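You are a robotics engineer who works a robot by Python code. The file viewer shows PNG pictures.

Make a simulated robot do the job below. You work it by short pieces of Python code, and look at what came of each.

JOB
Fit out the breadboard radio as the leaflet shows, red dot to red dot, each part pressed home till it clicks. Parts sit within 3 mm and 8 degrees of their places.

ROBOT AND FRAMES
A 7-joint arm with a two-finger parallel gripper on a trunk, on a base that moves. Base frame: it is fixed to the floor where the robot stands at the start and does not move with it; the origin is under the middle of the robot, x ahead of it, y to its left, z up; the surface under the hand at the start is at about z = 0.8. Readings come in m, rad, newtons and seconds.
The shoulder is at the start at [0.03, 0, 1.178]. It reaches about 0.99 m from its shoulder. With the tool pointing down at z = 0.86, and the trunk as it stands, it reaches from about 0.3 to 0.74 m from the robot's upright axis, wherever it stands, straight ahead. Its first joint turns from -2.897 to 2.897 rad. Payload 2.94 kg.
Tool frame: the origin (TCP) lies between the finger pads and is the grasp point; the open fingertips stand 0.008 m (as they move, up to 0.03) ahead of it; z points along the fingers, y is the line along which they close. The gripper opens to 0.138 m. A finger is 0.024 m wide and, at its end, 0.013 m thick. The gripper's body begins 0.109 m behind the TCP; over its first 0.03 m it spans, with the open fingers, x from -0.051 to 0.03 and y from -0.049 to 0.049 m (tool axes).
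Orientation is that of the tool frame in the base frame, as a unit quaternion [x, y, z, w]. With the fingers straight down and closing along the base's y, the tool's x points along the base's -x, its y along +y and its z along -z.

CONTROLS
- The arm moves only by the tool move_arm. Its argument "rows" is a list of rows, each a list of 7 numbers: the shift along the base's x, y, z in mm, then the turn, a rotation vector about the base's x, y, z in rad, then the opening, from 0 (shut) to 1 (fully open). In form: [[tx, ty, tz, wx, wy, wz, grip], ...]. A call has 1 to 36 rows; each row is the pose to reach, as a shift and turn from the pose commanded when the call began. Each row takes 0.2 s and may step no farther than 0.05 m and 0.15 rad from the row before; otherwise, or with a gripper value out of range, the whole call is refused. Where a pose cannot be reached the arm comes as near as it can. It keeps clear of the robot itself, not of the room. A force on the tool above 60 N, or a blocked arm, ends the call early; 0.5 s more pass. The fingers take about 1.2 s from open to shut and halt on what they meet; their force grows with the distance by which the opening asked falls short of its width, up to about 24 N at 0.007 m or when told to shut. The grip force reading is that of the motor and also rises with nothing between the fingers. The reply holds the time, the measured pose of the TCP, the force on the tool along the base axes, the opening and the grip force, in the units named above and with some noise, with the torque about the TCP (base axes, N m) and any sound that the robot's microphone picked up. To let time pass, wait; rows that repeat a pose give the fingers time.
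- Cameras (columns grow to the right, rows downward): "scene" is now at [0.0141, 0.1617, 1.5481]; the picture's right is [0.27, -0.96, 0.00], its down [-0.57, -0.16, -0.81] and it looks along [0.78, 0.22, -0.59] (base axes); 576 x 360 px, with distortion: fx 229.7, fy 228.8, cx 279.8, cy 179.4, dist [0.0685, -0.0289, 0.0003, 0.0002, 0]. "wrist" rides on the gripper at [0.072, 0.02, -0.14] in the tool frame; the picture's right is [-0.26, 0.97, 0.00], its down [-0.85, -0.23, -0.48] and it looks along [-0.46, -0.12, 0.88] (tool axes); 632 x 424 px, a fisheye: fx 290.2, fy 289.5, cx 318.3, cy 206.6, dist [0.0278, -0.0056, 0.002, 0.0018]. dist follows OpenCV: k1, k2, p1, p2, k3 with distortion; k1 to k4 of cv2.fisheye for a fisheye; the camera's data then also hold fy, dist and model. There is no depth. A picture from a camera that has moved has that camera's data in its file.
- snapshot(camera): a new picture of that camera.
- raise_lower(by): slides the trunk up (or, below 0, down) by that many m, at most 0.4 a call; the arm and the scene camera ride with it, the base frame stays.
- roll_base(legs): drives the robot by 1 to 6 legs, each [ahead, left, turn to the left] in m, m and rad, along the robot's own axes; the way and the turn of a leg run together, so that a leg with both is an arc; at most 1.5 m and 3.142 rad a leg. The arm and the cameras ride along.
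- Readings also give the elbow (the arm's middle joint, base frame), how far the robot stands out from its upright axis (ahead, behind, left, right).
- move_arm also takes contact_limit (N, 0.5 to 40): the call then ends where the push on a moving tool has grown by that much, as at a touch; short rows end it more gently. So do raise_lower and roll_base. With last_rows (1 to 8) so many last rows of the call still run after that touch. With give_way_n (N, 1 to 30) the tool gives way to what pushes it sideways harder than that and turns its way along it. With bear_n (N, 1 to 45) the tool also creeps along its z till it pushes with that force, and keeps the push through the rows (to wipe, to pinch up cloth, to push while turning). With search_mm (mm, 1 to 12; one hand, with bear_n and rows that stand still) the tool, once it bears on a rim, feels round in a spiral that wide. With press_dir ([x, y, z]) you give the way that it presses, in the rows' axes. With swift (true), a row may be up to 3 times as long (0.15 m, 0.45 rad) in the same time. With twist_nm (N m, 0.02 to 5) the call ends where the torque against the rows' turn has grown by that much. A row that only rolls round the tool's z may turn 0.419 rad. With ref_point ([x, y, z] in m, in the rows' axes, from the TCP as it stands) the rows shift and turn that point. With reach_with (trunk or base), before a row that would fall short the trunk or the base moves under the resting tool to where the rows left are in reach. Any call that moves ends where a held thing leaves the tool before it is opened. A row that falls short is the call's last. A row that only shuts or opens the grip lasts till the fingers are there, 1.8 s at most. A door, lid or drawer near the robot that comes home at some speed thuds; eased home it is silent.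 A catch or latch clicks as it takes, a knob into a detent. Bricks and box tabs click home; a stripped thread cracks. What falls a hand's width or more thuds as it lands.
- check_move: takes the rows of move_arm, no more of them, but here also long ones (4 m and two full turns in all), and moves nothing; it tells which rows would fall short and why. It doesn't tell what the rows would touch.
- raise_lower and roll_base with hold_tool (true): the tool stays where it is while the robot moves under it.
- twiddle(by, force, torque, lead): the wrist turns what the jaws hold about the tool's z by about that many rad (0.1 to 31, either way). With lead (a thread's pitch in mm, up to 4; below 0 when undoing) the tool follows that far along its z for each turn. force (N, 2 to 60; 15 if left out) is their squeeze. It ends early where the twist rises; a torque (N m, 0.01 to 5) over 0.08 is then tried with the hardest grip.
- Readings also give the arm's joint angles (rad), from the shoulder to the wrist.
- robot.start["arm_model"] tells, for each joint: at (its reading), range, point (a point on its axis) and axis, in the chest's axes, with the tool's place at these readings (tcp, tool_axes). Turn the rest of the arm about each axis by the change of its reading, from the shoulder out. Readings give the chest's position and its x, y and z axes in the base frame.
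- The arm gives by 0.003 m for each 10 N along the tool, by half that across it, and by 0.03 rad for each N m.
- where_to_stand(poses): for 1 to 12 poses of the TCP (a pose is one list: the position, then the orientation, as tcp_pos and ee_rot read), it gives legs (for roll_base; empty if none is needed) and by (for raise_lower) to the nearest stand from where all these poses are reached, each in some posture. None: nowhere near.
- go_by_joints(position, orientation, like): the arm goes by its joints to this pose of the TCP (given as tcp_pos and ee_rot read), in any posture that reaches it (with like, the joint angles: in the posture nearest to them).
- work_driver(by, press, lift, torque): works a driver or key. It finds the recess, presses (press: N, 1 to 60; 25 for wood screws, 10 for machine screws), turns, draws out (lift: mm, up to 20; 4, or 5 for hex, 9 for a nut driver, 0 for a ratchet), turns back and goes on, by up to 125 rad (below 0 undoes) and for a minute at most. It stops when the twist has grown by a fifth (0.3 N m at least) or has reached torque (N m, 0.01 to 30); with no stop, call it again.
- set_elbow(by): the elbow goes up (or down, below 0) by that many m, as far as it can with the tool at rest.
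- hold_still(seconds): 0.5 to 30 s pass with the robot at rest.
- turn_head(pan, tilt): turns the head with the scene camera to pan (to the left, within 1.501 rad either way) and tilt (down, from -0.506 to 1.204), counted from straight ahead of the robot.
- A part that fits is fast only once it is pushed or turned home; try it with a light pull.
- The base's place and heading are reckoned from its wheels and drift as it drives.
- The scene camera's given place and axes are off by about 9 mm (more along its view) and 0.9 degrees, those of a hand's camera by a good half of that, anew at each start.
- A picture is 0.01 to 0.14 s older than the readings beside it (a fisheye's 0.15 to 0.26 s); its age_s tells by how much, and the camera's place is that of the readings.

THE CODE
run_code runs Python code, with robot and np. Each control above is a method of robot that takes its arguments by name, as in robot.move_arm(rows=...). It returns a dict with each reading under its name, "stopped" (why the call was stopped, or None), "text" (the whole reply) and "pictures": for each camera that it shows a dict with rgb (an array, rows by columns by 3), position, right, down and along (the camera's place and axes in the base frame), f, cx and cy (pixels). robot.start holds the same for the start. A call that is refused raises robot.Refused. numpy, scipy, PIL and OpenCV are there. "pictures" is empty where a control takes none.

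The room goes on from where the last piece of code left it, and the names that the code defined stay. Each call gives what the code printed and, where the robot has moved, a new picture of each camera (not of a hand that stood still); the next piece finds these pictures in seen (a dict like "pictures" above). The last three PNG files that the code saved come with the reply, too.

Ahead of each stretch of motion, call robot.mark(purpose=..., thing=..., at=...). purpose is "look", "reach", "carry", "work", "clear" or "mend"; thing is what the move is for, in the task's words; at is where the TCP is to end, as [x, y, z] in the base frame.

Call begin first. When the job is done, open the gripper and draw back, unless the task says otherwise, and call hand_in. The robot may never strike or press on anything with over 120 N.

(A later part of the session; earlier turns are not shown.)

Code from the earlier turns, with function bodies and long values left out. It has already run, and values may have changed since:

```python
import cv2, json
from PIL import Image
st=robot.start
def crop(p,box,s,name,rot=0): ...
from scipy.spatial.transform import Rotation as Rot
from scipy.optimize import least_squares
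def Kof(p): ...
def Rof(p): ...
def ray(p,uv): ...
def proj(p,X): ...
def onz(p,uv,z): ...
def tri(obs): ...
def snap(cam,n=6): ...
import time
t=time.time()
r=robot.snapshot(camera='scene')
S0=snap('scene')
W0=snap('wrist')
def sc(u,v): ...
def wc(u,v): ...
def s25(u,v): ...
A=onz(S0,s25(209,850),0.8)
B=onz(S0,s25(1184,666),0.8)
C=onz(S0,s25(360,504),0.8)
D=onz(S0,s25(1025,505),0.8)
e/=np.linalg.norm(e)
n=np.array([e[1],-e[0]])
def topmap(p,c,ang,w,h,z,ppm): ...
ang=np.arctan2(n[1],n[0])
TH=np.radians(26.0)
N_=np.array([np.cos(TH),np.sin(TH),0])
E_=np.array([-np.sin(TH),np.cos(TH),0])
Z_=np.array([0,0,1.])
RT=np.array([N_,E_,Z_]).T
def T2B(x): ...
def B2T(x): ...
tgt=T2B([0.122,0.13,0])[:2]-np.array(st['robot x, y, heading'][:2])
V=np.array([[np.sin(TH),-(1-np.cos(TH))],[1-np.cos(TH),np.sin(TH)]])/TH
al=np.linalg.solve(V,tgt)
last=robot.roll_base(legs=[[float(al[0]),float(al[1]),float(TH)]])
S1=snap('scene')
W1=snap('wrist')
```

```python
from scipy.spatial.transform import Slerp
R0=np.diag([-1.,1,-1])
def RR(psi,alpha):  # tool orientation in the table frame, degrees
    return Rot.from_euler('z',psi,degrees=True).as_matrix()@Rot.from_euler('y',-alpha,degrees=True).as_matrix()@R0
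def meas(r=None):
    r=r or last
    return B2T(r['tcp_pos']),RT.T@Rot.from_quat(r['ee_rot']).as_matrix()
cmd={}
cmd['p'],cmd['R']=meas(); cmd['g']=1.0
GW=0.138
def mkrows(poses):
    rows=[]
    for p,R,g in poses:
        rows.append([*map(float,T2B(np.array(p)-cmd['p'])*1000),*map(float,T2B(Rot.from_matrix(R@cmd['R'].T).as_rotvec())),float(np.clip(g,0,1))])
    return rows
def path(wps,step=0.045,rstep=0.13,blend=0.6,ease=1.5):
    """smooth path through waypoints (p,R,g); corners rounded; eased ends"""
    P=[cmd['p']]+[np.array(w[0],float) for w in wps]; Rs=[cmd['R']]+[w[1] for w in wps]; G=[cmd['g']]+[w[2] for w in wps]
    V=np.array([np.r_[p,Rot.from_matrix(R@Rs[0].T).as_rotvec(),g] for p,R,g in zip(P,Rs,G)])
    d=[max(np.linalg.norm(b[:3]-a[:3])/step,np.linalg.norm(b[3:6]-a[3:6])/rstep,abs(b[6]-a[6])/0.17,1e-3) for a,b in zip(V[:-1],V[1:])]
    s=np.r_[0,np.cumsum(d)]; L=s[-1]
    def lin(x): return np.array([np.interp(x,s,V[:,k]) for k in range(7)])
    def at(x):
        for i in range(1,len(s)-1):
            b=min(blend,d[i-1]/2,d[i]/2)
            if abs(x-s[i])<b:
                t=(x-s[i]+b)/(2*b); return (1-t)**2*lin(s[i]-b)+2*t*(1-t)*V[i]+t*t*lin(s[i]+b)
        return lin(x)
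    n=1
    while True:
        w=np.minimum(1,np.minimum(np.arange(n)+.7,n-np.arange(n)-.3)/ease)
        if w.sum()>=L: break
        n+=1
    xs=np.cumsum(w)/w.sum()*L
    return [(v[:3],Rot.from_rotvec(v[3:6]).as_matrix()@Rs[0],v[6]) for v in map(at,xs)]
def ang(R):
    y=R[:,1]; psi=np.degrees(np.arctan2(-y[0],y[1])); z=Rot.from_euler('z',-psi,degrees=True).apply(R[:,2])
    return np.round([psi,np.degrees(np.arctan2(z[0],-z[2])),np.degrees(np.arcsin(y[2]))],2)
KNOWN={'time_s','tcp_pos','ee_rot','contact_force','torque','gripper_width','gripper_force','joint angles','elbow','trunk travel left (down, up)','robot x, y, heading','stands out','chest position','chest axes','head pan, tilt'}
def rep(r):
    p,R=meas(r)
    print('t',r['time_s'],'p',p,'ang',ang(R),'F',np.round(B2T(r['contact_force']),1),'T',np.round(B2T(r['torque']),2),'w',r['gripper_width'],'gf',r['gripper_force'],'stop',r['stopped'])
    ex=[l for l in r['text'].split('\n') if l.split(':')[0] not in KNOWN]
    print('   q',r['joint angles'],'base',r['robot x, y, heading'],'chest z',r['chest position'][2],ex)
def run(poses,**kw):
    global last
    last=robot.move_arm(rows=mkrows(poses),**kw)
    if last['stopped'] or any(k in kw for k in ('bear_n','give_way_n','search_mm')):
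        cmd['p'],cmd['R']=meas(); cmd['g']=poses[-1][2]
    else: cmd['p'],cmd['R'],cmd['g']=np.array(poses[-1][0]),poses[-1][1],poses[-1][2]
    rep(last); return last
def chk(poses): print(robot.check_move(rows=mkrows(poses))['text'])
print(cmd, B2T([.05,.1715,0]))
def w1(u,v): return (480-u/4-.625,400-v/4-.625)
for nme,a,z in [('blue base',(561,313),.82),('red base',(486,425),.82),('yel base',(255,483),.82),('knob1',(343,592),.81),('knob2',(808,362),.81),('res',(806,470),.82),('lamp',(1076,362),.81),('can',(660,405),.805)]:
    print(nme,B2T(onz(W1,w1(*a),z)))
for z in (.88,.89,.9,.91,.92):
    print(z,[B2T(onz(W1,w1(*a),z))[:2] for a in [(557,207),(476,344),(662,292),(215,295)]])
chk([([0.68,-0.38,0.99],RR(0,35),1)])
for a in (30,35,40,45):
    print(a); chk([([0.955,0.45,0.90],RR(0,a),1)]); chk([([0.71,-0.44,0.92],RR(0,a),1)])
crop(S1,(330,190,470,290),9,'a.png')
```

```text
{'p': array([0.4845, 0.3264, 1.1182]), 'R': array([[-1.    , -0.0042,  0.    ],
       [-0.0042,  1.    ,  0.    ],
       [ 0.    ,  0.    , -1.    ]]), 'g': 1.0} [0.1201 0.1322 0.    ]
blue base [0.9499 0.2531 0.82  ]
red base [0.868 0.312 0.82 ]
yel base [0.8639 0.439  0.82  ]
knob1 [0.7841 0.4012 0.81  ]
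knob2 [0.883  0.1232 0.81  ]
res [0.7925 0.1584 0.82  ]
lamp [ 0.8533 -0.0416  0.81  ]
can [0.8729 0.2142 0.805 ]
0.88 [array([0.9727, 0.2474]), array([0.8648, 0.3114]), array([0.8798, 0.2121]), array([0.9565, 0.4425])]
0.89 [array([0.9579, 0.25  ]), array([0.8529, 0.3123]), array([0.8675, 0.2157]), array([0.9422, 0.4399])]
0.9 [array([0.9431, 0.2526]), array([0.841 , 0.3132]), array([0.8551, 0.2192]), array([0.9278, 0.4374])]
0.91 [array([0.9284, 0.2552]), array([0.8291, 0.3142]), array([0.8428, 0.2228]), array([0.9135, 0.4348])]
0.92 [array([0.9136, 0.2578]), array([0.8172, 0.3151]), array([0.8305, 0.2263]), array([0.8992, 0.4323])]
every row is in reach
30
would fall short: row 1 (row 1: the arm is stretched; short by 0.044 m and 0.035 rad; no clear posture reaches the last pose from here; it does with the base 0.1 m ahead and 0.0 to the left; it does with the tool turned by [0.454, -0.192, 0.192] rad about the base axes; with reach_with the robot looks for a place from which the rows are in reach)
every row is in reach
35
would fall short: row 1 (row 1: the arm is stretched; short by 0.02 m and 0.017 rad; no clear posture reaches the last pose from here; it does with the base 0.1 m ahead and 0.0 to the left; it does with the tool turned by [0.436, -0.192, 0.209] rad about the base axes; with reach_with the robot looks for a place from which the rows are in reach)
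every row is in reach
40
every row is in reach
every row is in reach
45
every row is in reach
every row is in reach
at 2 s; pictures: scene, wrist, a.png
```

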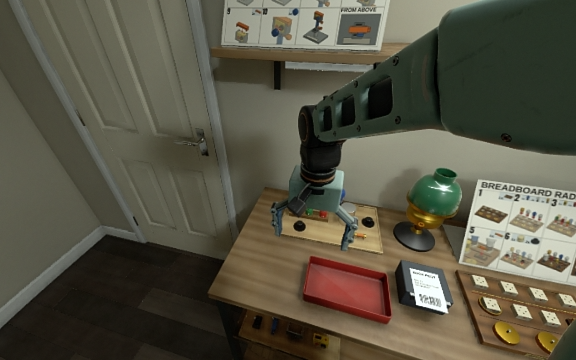

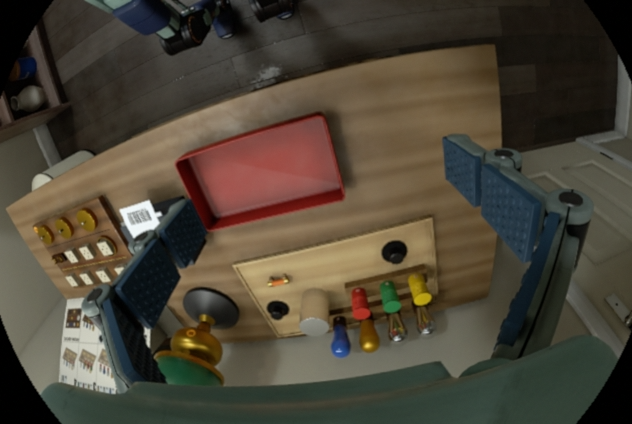

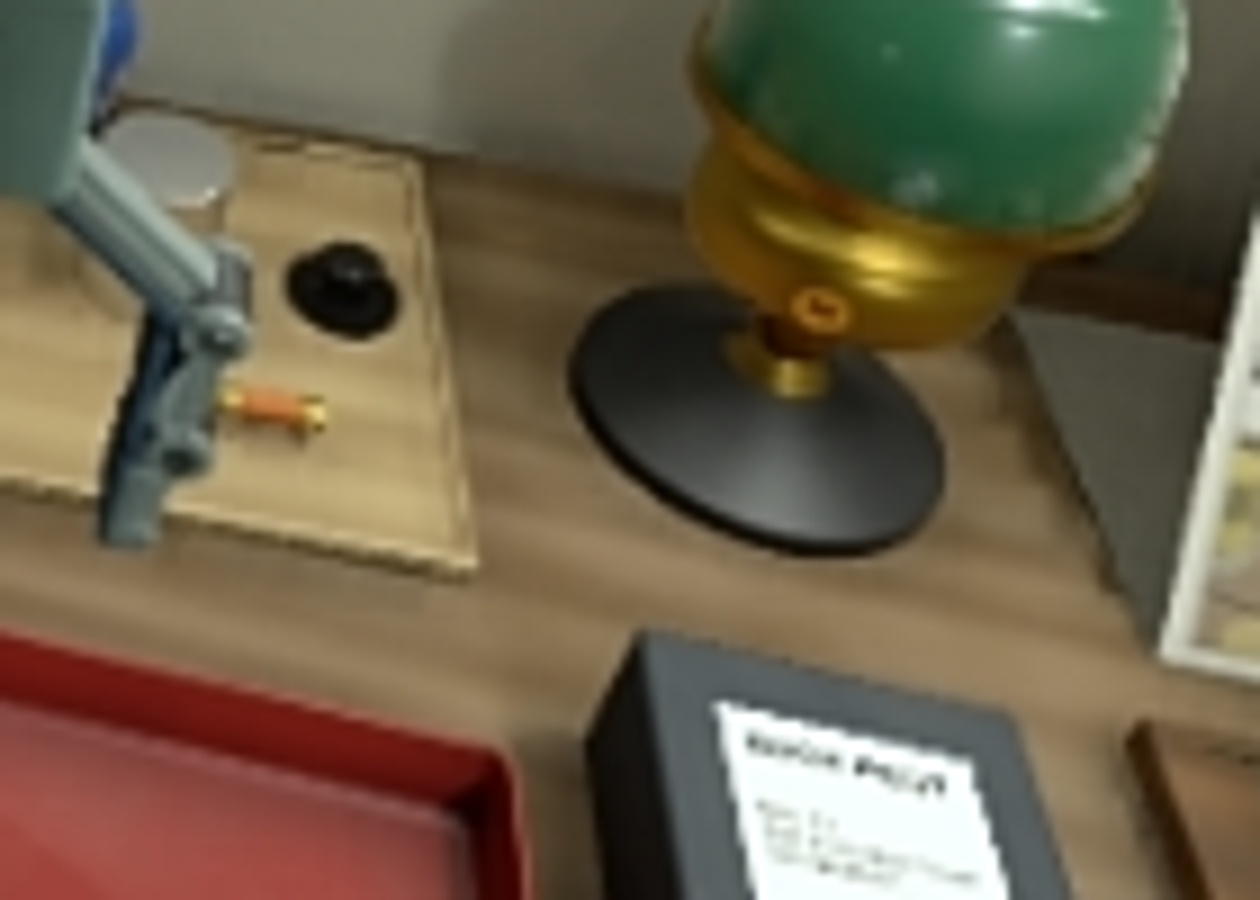

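```python
views={}
def grab(name,n=4,scene=False):
    p=snap('wrist',n); p['meas']=meas(); p['cmd']=(cmd['p'].copy(),cmd['R'].copy()); p['w']=last['gripper_width']; p['q']=last['joint angles']; p['base']=last['robot x, y, heading']; p['chest']=(last['chest position'],last['chest axes'])
    if scene: p['scene']=snap('scene',n)
    views[name]=p; return p
W1['meas']=meas(); W1['cmd']=meas(); W1['w']=0.1377; views['W1']=W1
robot.mark(purpose='look',thing='leaflet and breadboard radio',at=T2B([0.69,-0.38,0.985]).tolist())
last=robot.turn_head(pan=-0.35,tilt=0.75); rep(last)
run(path([([0.58,-0.24,0.99],RR(0,8),1)]))
B1=grab('B1',scene=True)
run(path([([0.69,-0.38,0.985],RR(3,35),1)]))
L1=grab('L1',6,scene=True)
crop(B1,(0,0,632,424),2.2,'a.png',180)
crop(L1,(0,0,632,424),2.4,'b.png',180)
```

```text
t 3.5 p [0.4848 0.3274 1.1189] ang [0.24 0.   0.  ] F [-0.2 -0.1  0. ] T [ 0.01 -0.   -0.03] w 0.1377 gf 0.0 stop None
   q [-0.745, 0.098, -0.23, 1.991, 0.026, 1.056, 0.504] base [0.0501, 0.1719, 0.461] chest z 1.1789 []
t 6.9 p [ 0.5802 -0.2401  0.99  ] ang [0.09 7.51 0.38] F [-0.3 -0.6  0.5] T [-0.03  0.01  0.03] w 0.1377 gf 0.0 stop None
   q [0.44, 0.689, -0.456, 1.585, 0.499, 0.892, -1.098] base [0.0501, 0.1719, 0.461] chest z 1.1789 ["joints allow a turn about the tool's z of: [4.538, -2.967]"]
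t 8.6 p [ 0.6882 -0.38    0.9859] ang [ 2.97 34.82 -0.11] F [ 0.1 -0.  -0.5] T [0.01 0.   0.  ] w 0.1377 gf 0.0 stop None
   q [0.846, 0.998, -0.173, 1.079, 0.867, 0.885, -1.473] base [0.0501, 0.1719, 0.461] chest z 1.1788 ["joints allow a turn about the tool's z of: [4.538, -2.269]"]
at 9 s; pictures: scene, wrist, a.png, b.png
```

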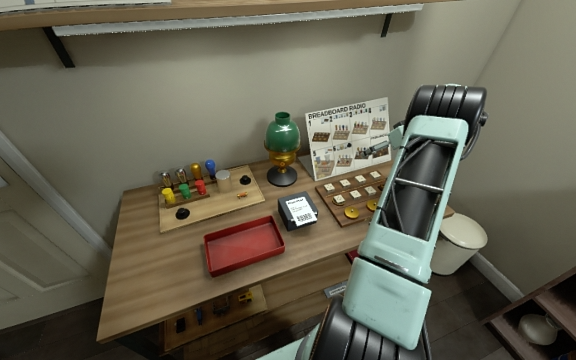

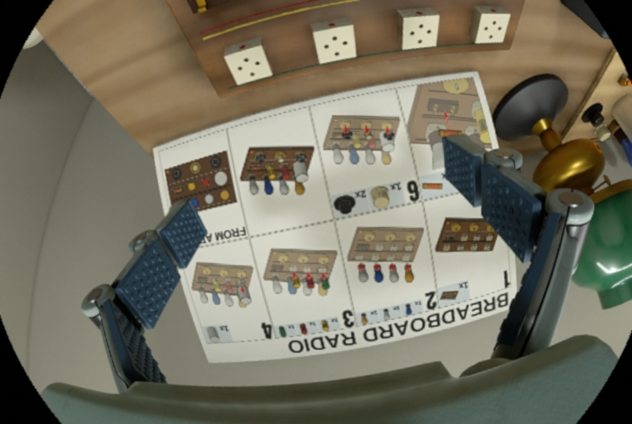

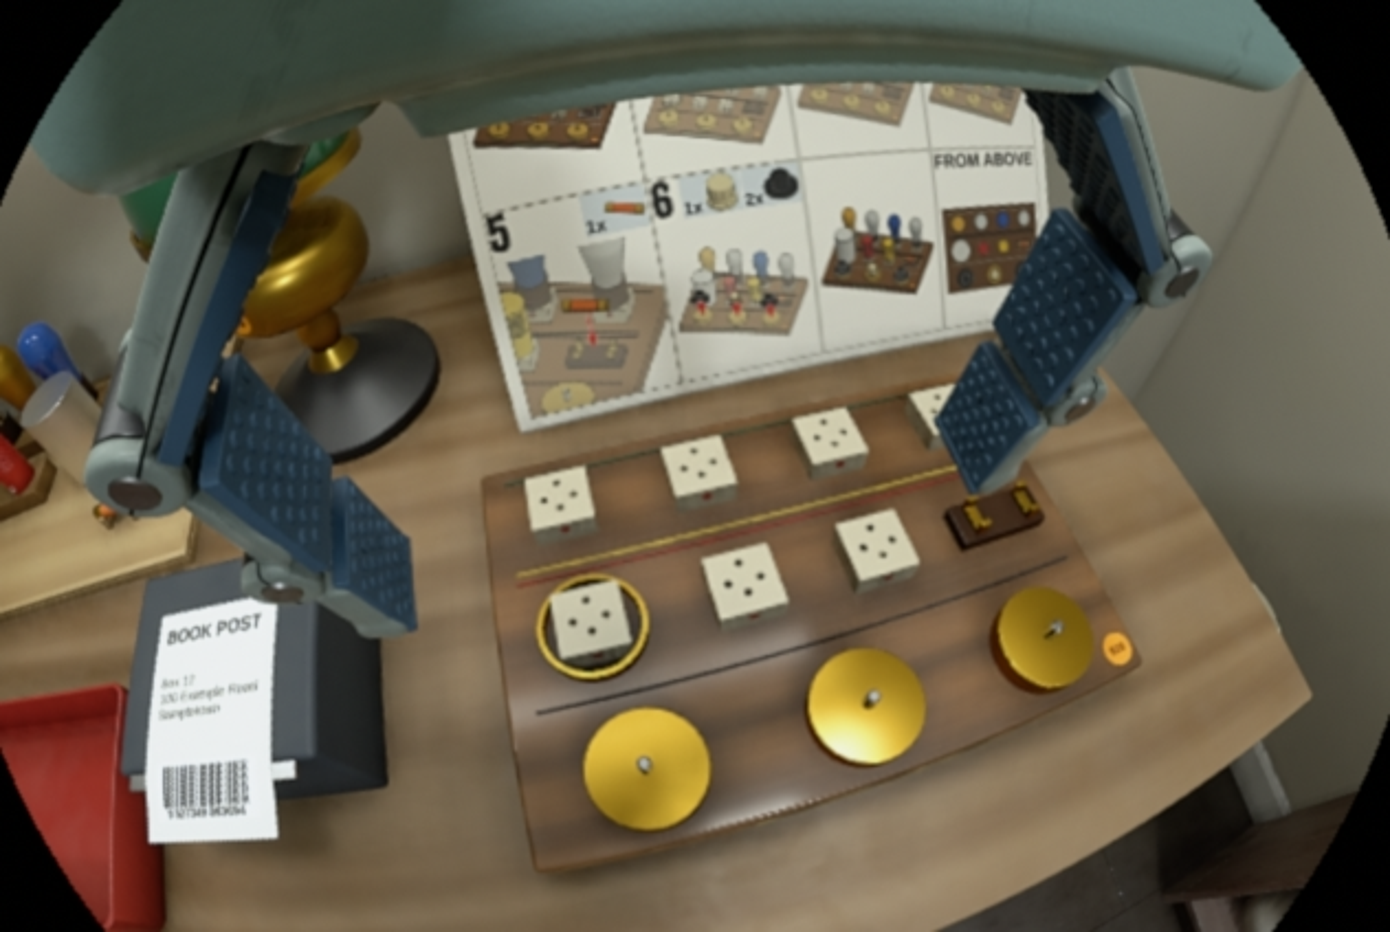

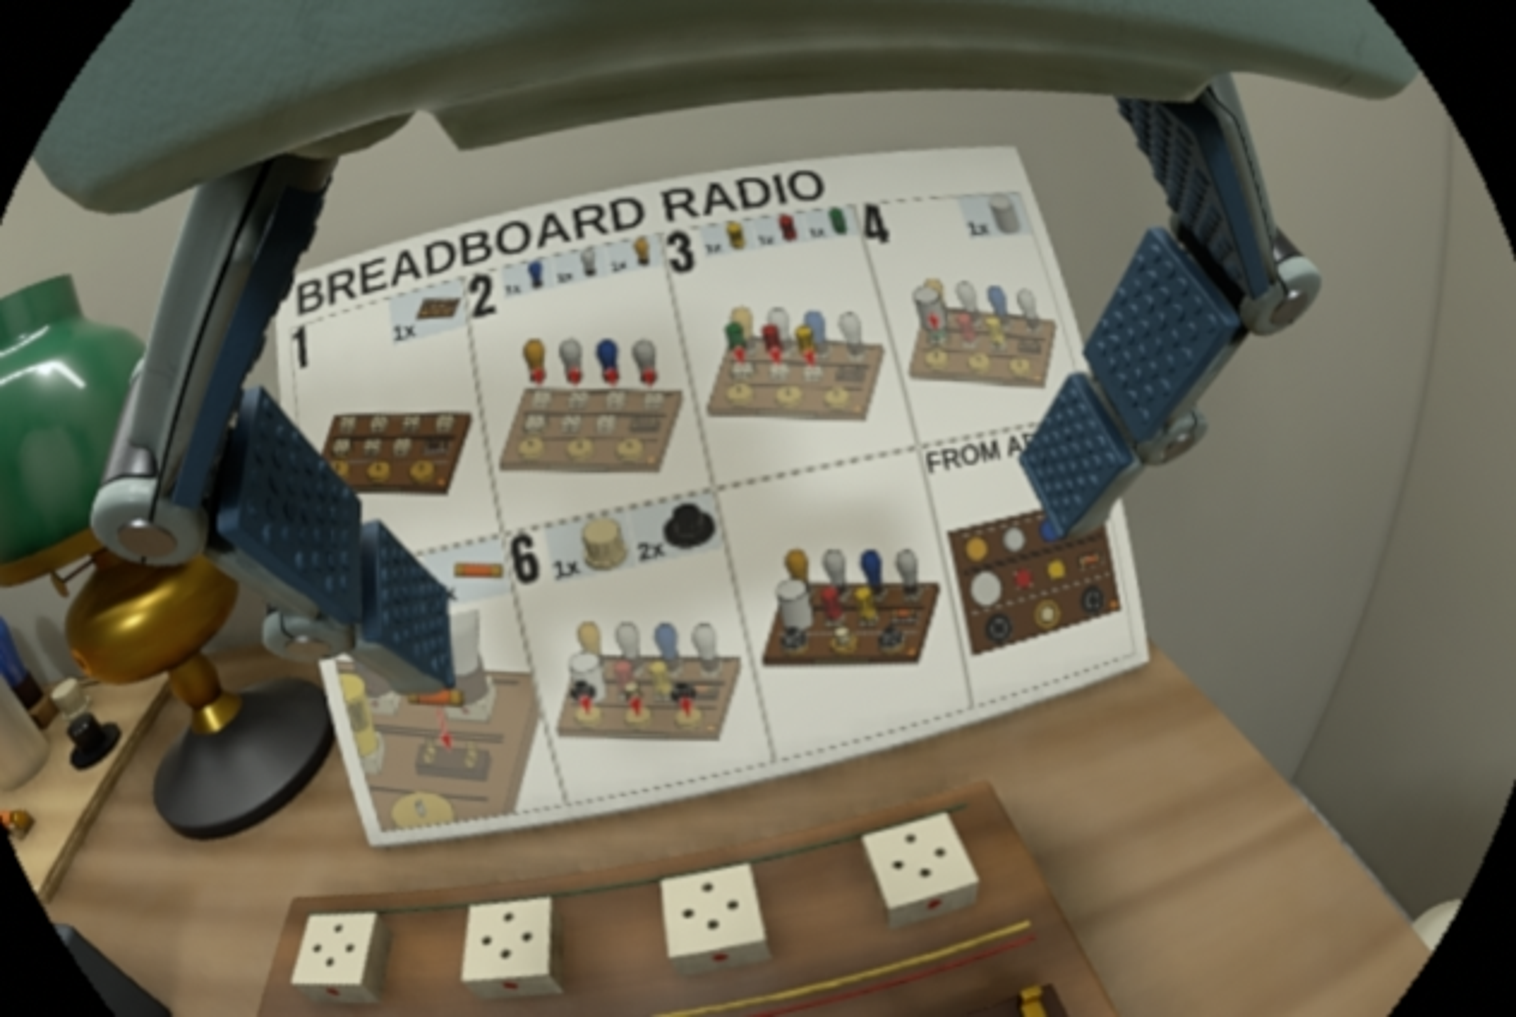

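```python
def vcam(p,center,fov,size=(1200,900),up=None):
    """virtual upright pinhole view; center = pixel (2) or table point (3); fov in degrees across"""
    d=ray(p,center)[0] if len(center)==2 else T2B(center)-p['position']
    d=d/np.linalg.norm(d); up=Z_ if up is None else T2B(up)
    r=np.cross(d,up); r/=np.linalg.norm(r); dn=np.cross(d,r)
    f=size[0]/2/np.tan(np.radians(fov)/2)
    q=dict(position=p['position'],right=r,down=dn,along=d,f=f,fy=f,cx=size[0]/2,cy=size[1]/2,dist=np.zeros(5),model='radial')
    a,b=np.meshgrid((np.arange(size[0])-q['cx'])/f,(np.arange(size[1])-q['cy'])/f)
    uv=proj(p,p['position']+d+a[...,None]*r+b[...,None]*dn).astype(np.float32)
    q['rgb']=np.clip(cv2.remap(p['fl'],uv[...,0],uv[...,1],cv2.INTER_LANCZOS4),0,255).astype(np.uint8)
    q['src']=p
    return q
def save(q,name,gamma=1.0):
    im=q['rgb'] if isinstance(q,dict) else q
    Image.fromarray((255*(im/255.)**gamma).astype(np.uint8)).save(name)
save(vcam(L1,(310,285),55,(1500,750)),'a.png')
save(vcam(L1,(290,172),55,(1500,750)),'b.png')
save(vcam(B1,(260,140),62,(1500,1000),up=[1,0,0]),'c.png')
```

```text
at 9 s; pictures: a.png, b.png, c.png
```

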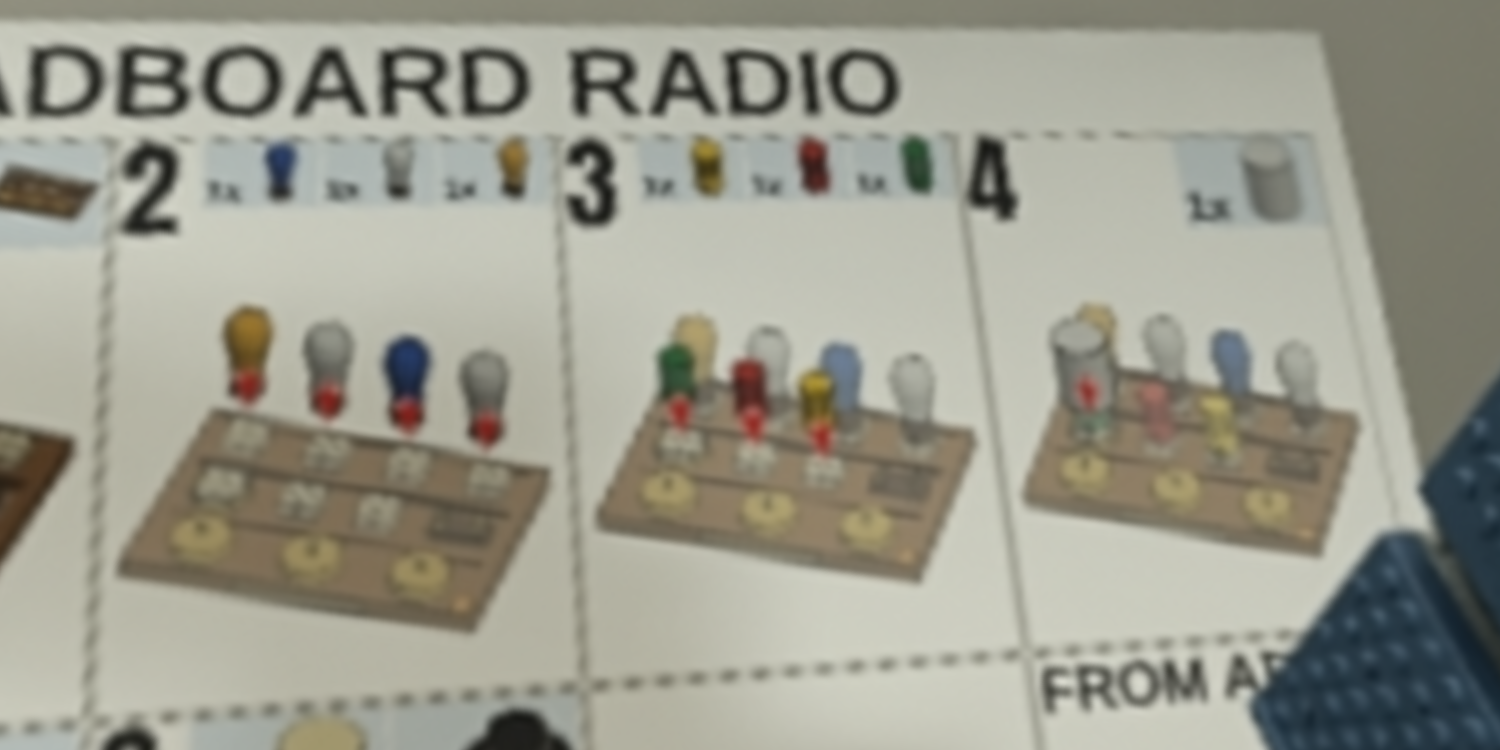

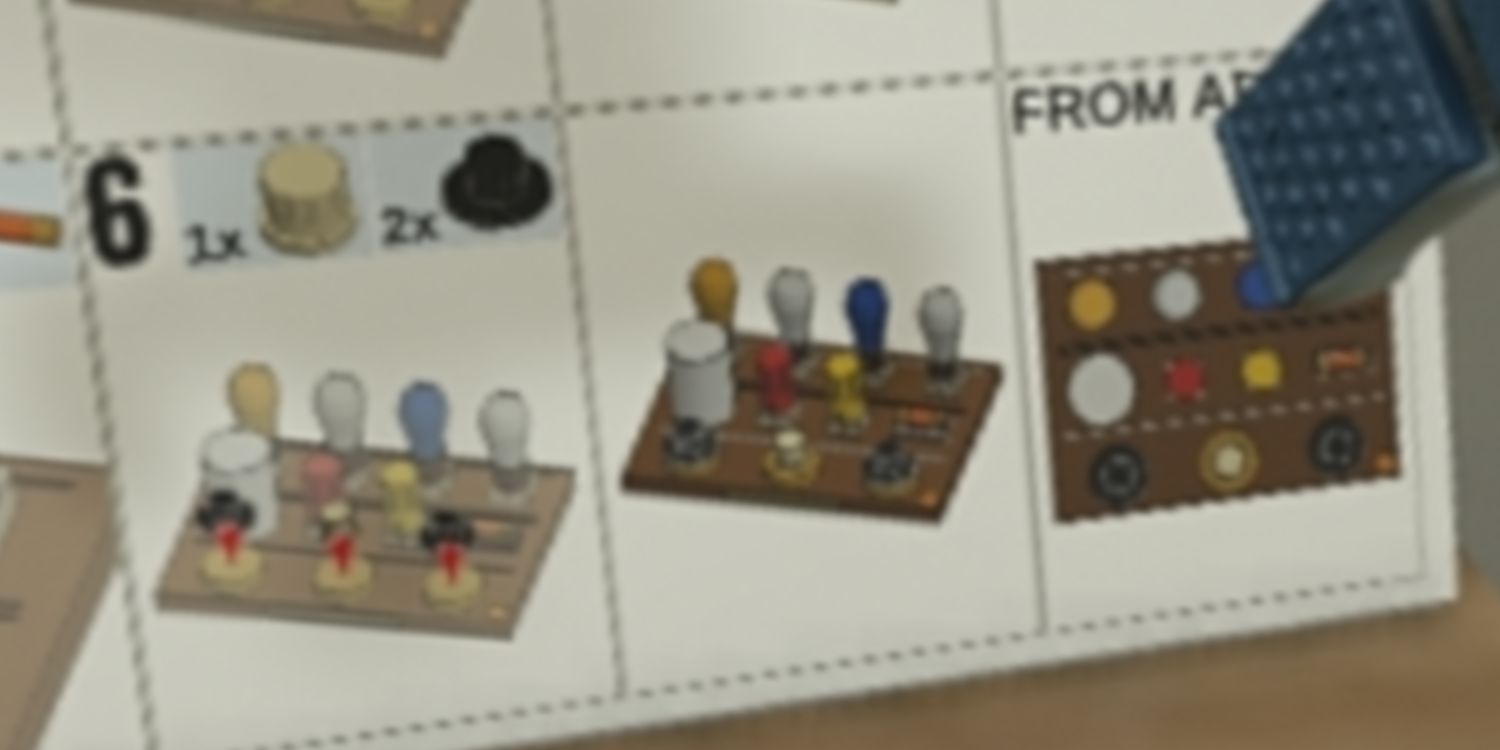

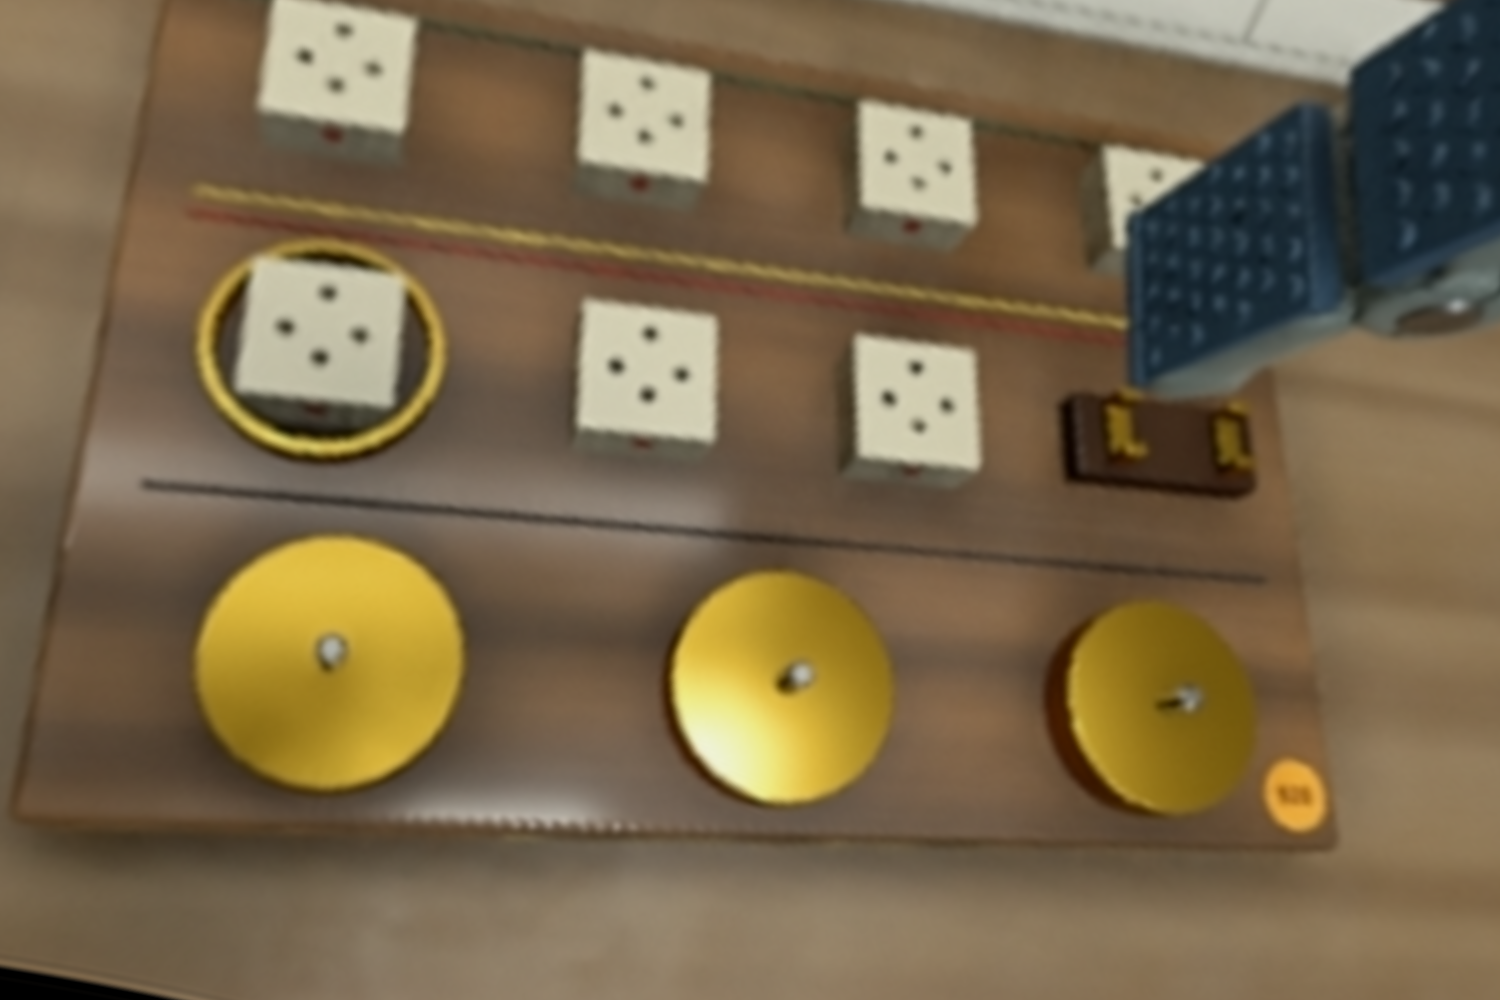

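```python
for k,p in views.items():
    pm,Rm=p['meas']
    print(k,Rm.T@(B2T(p['position'])-pm),Rot.from_matrix(Rm.T@RT.T@Rof(p)).as_rotvec())
print(Rot.from_quat(st['ee_rot']).as_matrix().T@(W0['position']-st['tcp_pos']))
def blob(p,uv,r=3.5,dark=True,ch=None):
    g=p['fl'].mean(2) if ch is None else p['fl']@np.array(ch,float)
    u,v=uv
    for it in range(2):
        ys,xs=np.mgrid[int(round(v))-5:int(round(v))+6,int(round(u))-5:int(round(u))+6]
        m=(np.hypot(xs-u,ys-v)<=r)&(ys>=0)&(ys<g.shape[0])&(xs>=0)&(xs<g.shape[1]); xs=xs[m];ys=ys[m];z=g[ys,xs]
        i=np.argmin(z) if dark else np.argmax(z)
        f=lambda a:a[2]+a[3]*np.exp(-((xs-a[0])**2+(ys-a[1])**2)/(2*a[4]**2))-z
        s=least_squares(f,[xs[i],ys[i],np.median(z),z[i]-np.median(z),1.2]); u,v=s.x[:2]
    return np.array([u,v]),s.x[3],s.x[4]
def f180(u,v,s): return (631.5-(u+.5)/s,423.5-(v+.5)/s)
# hole order: far, left, right, near
hB={'v1':[(558,481),(544,499),(573,496),(558,510)],'v2':[(697,451),(684,469),(712,462),(701,476)],'v3':[(828,423),(817,439),(843,432),(833,445)],
    'c1':[(589,600),(573,622),(606,615),(591,631)],'c2':[(741,563),(728,583),(760,575),(748,592)],'c3':[(871,528),(863,547),(891,539),(882,555)]}
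hL={'v1':[(338,928),(317,947),(350,947),(330,961)],'v2':[(508,917),(486,940),(527,936),(505,954)],'v3':[(707,887),(688,913),(732,905),(713,924)],'v4':[(910,838),(898,864),(939,852),(925,872)]}
obs={}
for vn,h,s in (('B1',hB,2.2),('L1',hL,2.4)):
    for k,l in h.items():
        for i,uv in enumerate(l):
            b=blob(views[vn],f180(*uv,s)); obs[(vn,k,i)]=b[0]
for k in ('v1','v2','v3'):
    for i in range(4):
        X,e_=tri([(B1,obs[('B1',k,i)]),(L1,obs[('L1',k,i)])]); print(k,i,B2T(X),e_)
crop(L1,(425,115,565,275),7,'a.png')
crop(B1,(100,180,240,340),7,'b.png')
```

```text
W1 [ 0.0708  0.0201 -0.1403] [-0.3468 -0.4547  1.7931]
B1 [ 0.0718  0.0194 -0.1391] [-0.3461 -0.455   1.7929]
L1 [ 0.0704  0.0211 -0.1378] [-0.3475 -0.4571  1.7907]
[ 0.073   0.0208 -0.1395]
v1 0 [ 0.6961 -0.1931  0.8464] [array([-0.4, -1.2]), array([0.4, 1.5])]
v1 1 [ 0.6868 -0.1851  0.8462] [array([-0.5, -1.3]), array([0.4, 1.6])]
v1 2 [ 0.6866 -0.2009  0.8462] [array([-0.4, -1.2]), array([0.4, 1.5])]
v1 3 [ 0.6804 -0.1929  0.8459] [array([-0.5, -1.2]), array([0.4, 1.6])]
v2 0 [ 0.6949 -0.2685  0.8476] [array([-0.4, -1.1]), array([0.4, 1.5])]
v2 1 [ 0.6855 -0.2606  0.8473] [array([-0.4, -1. ]), array([0.4, 1.4])]
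v2 2 [ 0.685  -0.2764  0.8479] [array([-0.4, -1. ]), array([0.4, 1.3])]
v2 3 [ 0.6792 -0.2684  0.8473] [array([-0.4, -1. ]), array([0.4, 1.4])]
v3 0 [ 0.6933 -0.3429  0.8492] [array([-0.3, -0.8]), array([0.4, 1.1])]
v3 1 [ 0.6838 -0.335   0.8494] [array([-0.3, -0.8]), array([0.4, 1.2])]
v3 2 [ 0.6831 -0.3505  0.8502] [array([-0.3, -0.7]), array([0.4, 1. ])]
v3 3 [ 0.6772 -0.3428  0.8495] [array([-0.3, -0.6]), array([0.4, 0.9])]
at 9 s; pictures: a.png, b.png
```

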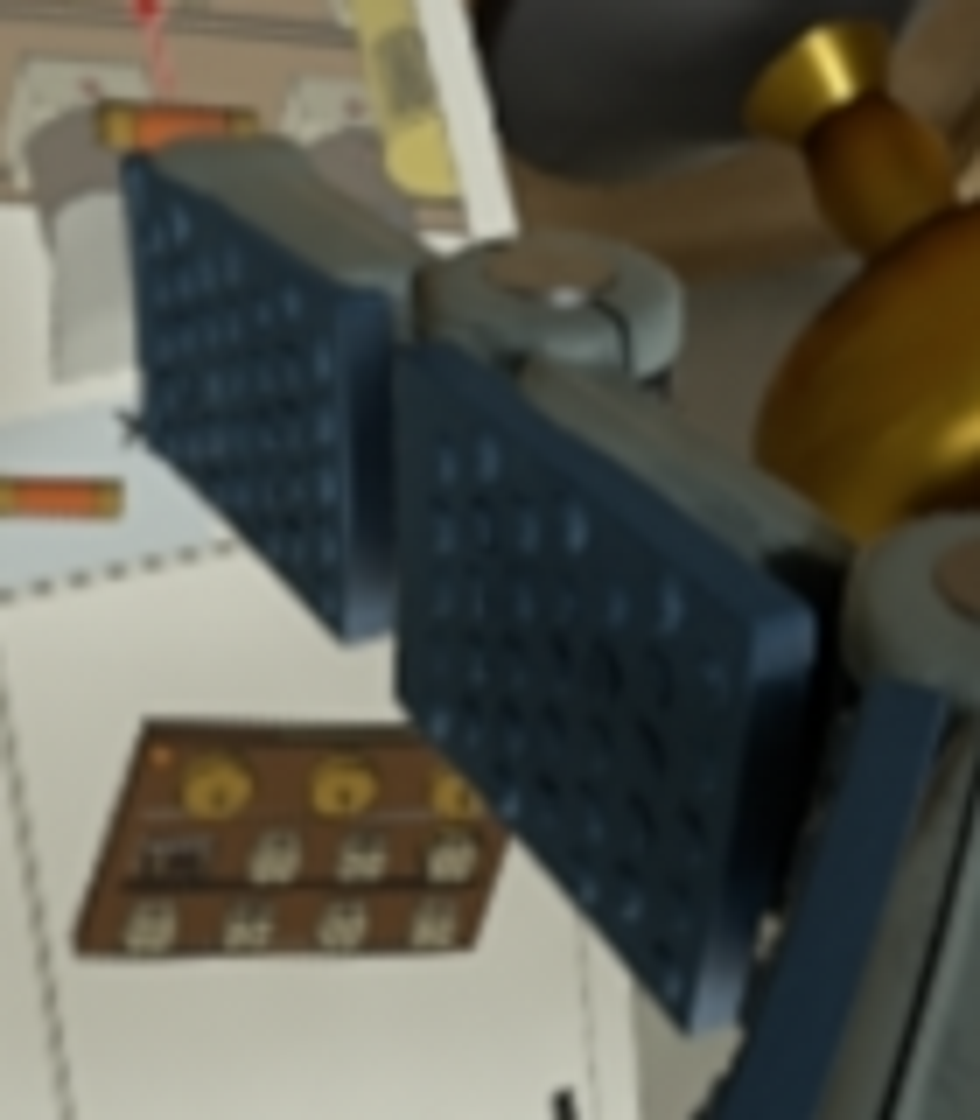

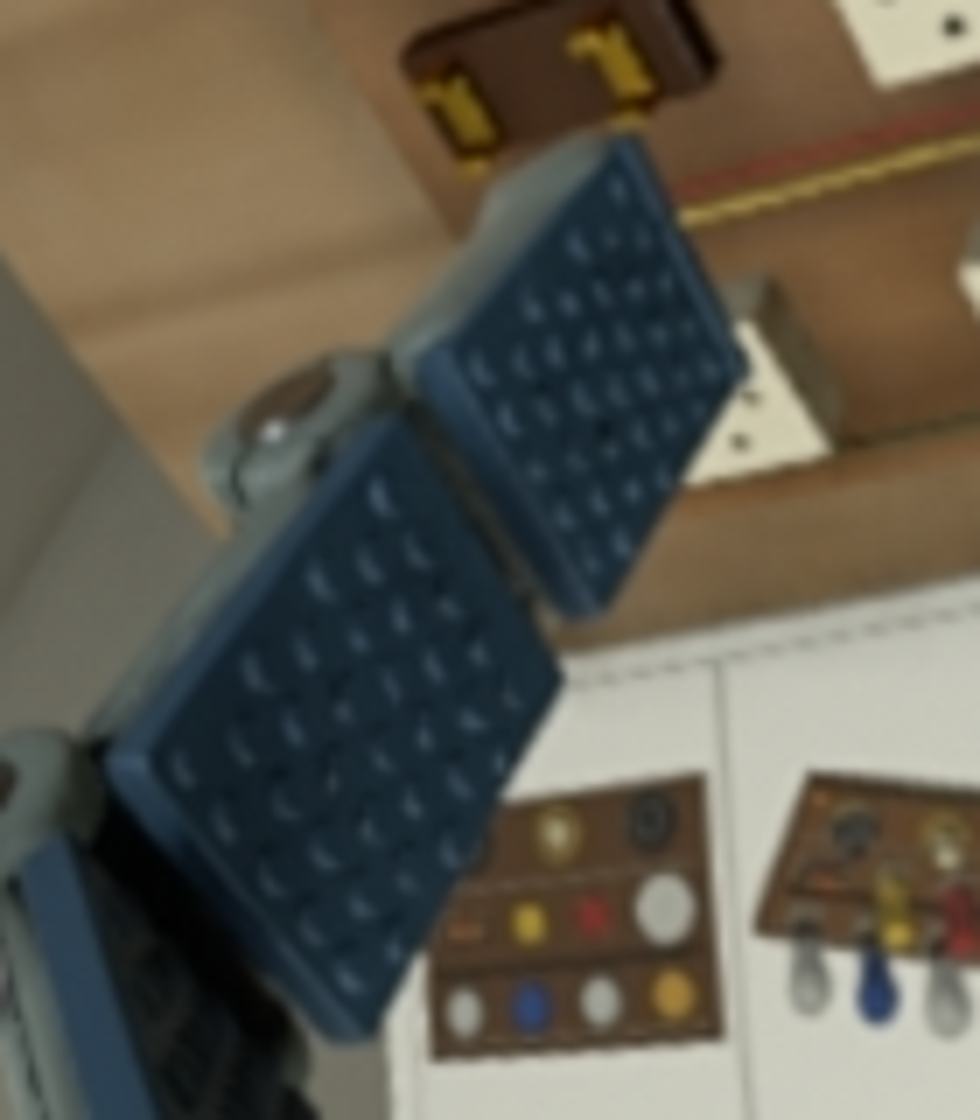

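```python
c0=np.array([0.072,0.02,-0.14])
Rm0=Rot.from_matrix([p['meas'][1].T@RT.T@Rof(p) for p in views.values()]+[Rot.from_quat(st['ee_rot']).as_matrix().T@Rof(W0)]).mean().as_matrix()
print(Rm0.T)
def toolof(p):
    p=p.get('raw',p); R=RT.T@Rof(p)@Rm0.T; return B2T(p['position'])-R@c0,R
for k,p in views.items(): print(k,toolof(p)[0],ang(toolof(p)[1]),p['meas'][0],p['cmd'][0],ang(p['cmd'][1]))
INTR={k:W0[k] for k in ('f','fy','cx','cy','dist','model')}
def camat(pt,Rt,h):  # camera (in the frame of pt,Rt)
    R=Rt@Rot.from_rotvec(h[3:6]).as_matrix()@Rm0
    return dict(INTR,position=pt+Rt@(c0+h[:3]),right=R[:,0],down=R[:,1],along=R[:,2])
fa=lambda u,v:(425+(u+.5)/7-.5,115+(v+.5)/7-.5); fb=lambda u,v:(100+(u+.5)/7-.5,180+(v+.5)/7-.5)
padR=np.array([fa(*x) for x in [(123,160),(143,437),(338,310),(342,645),(396,700),(750,635),(690,1037)]])
padL=np.array([fb(*x) for x in [(638,136),(750,370),(445,355),(602,615),(565,680),(150,755),(378,1035)]])
def ony(c,uv,y):
    d=ray(c,uv); return c['position']+d*((y-c['position'][1])/d[:,1])[:,None]
cT=camat(np.zeros(3),np.eye(3),np.zeros(6))
print(np.c_[ony(cT,padR,.0689),ony(cT,padL,-.0689)])
SK=['v1','v2','v3','v4','c1','c2','c3']
def holes(c,z,yaw,k):
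    l=np.array([[k[0],0],[0,k[1]],[0,-k[1]],[-k[2],0]]); R=np.array([[np.cos(yaw),-np.sin(yaw)],[np.sin(yaw),np.cos(yaw)]])
    return np.c_[c+l@R.T,np.full(4,z)]
def BA(verbose=True):
    vn=sorted({o[0] for o in obs}); tl={v:toolof(views[v]) for v in vn}
    def f(x):
        h=x[:6]; z,yaw=x[6:8]; k=x[8:11]; C=x[11:25].reshape(7,2); dv=x[25:].reshape(-1,6)
        H={s:holes(C[i],z,yaw,k) for i,s in enumerate(SK)}; r=[]
        for j,v in enumerate(vn):
            c=camat(tl[v][0]+dv[j,:3],Rot.from_rotvec(dv[j,3:]).as_matrix()@tl[v][1],h)
            ks=[o for o in obs if o[0]==v]
            r.append(((proj(c,np.array([H[o[1]][o[2]] for o in ks]))-np.array([obs[o] for o in ks]))/0.15).ravel())
        c=camat(np.zeros(3),np.eye(3),h)
        r.append(((proj(c,ony(c,padR,.0689)*[1,-1,1])-padL)/0.7).ravel())
        r.append(h/np.r_[[.004]*3,[.008]*3]); r.append((dv/np.r_[[.0002]*3,[.0004]*3]).ravel())
        return np.concatenate(r)
    x0=np.r_[np.zeros(6),.84,0,.0097,.008,.0063,np.array([[.69,-.195],[.69,-.27],[.69,-.345],[.69,-.42],[.615,-.2],[.615,-.275],[.615,-.345]]).ravel(),np.zeros(6*len(vn))]
    s=least_squares(f,x0,x_scale=1e-3); sd=np.sqrt(np.diag(np.linalg.inv(s.jac.T@s.jac))); x=s.x
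    if verbose:
        print('h',x[:6],sd[:6]);print('z,yaw,k',x[6],np.degrees(x[7]),x[8:11],sd[6:8]);print(x[11:25].reshape(7,2).T,sd[11:13]);print('rms px',np.sqrt(np.mean(s.fun[:2*len(obs)]**2))*.15,'pads',s.fun[2*len(obs):2*len(obs)+14]*.7)
        print(vn,'\n',x[25:].reshape(-1,6))
    return x
x=BA(); HE=x[:6]
cT=camat(np.zeros(3),np.eye(3),HE)
print(np.c_[ony(cT,padR,.0689),ony(cT,padL,-.0689)])
```

```text
[[-0.2616  0.9652  0.0013]
 [-0.8487 -0.2294 -0.4765]
 [-0.4596 -0.1257  0.8792]]
W1 [0.4857 0.3266 1.1185] [ 0.21 -0.02  0.04] [0.4845 0.3264 1.1182] [0.4845 0.3264 1.1182] [0.24 0.   0.  ]
B1 [ 0.5804 -0.2407  0.9891] [0.07 7.47 0.39] [ 0.5802 -0.2401  0.99  ] [ 0.58 -0.24  0.99] [-0.  8.  0.]
L1 [ 0.6908 -0.3788  0.9853] [ 3.   34.91 -0.2 ] [ 0.6882 -0.38    0.9859] [ 0.69  -0.38   0.985] [ 3. 35.  0.]
[[ 0.0253  0.0689 -0.0104  0.0232 -0.0689 -0.0011]
 [ 0.0034  0.0689 -0.0093  0.0002 -0.0689 -0.002 ]
 [ 0.0258  0.0689 -0.0426  0.0244 -0.0689 -0.036 ]
 [ 0.0039  0.0689 -0.0423  0.0012 -0.0689 -0.0359]
 [ 0.0043  0.0689 -0.0496  0.0013 -0.0689 -0.0432]
 [ 0.0261  0.0689 -0.081   0.0245 -0.0689 -0.0758]
 [ 0.0049  0.0689 -0.0813  0.0016 -0.0689 -0.0757]]
h [-0.0142 -0.0019  0.0038  0.0058  0.0024 -0.008 ] [0.0014 0.0003 0.0013 0.0015 0.0062 0.0014]
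z,yaw,k 0.8481718776177951 0.05528401990426382 [0.0096 0.0079 0.0064] [0.0018 0.0036]
[[ 0.6988  0.6992  0.6996  0.7002  0.6283  0.6286  0.6288]
 [-0.1955 -0.2702 -0.345  -0.4201 -0.1995 -0.2734 -0.3424]] [0.0022 0.0005]
rms px 0.06944372430140337 pads [ 0.7507 -0.6014  1.4195 -1.6396  1.3013  0.2312  0.5383  0.1393 -0.1034  0.2619 -0.9501  1.6023 -2.4942  1.8102]
['B1', 'L1'] 
 [[ 0.      0.     -0.0001 -0.0002  0.      0.0004]
 [-0.     -0.      0.0001  0.0003  0.     -0.0003]]
[[ 0.0097  0.0689 -0.0003  0.0098 -0.0689 -0.0012]
 [-0.013   0.0689  0.0005 -0.0126 -0.0689 -0.0018]
 [ 0.0103  0.0689 -0.0343  0.0109 -0.0689 -0.0351]
 [-0.0123  0.0689 -0.0344 -0.0119 -0.0689 -0.0347]
 [-0.0119  0.0689 -0.0419 -0.0119 -0.0689 -0.0418]
 [ 0.0107  0.0689 -0.0746  0.0108 -0.0689 -0.0738]
 [-0.0111  0.0689 -0.0751 -0.0118 -0.0689 -0.0735]]
at 9 s; pictures: none, as the robot has not moved
```

```python
robot.mark(purpose='reach',thing='gold valve',at=T2B([0.95,0.315,0.91]).tolist())
run(path([([0.63,-0.19,0.98],RR(-6,35),1)]))
B2=grab('B2')
run(path([([0.64,0.05,0.985],RR(-3,35),1),([0.72,0.22,0.985],RR(0,35),1)],blend=2))
T1=grab('T1')
crop(B2,(0,0,632,424),2.2,'a.png',180)
crop(T1,(0,0,632,424),2.4,'b.png',180)
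```

```text
t 10.2 p [ 0.6297 -0.1902  0.9809] ang [-6.23 34.95 -0.07] F [ 0.9 -0.3 -0.1] T [ 0.01  0.   -0.02] w 0.1377 gf 0.0 stop None
   q [0.801, 0.539, 0.061, 1.988, 1.258, 0.335, -1.801] base [0.0501, 0.1719, 0.461] chest z 1.179 ["joints allow a turn about the tool's z of: [4.887, -3.491]"]
t 13.4 p [0.7198 0.2188 0.9863] ang [-0.08 35.1  -0.08] F [-0.4 -0.1  0.9] T [0.01 0.03 0.02] w 0.1377 gf 0.1 stop None
   q [-0.482, 0.517, -0.321, 2.058, 2.354, 0.014, -2.098] base [0.0501, 0.1719, 0.461] chest z 1.179 ["joints allow a turn about the tool's z of: [5.585, -6.109]"]
at 13 s; pictures: scene, wrist, a.png, b.png
```

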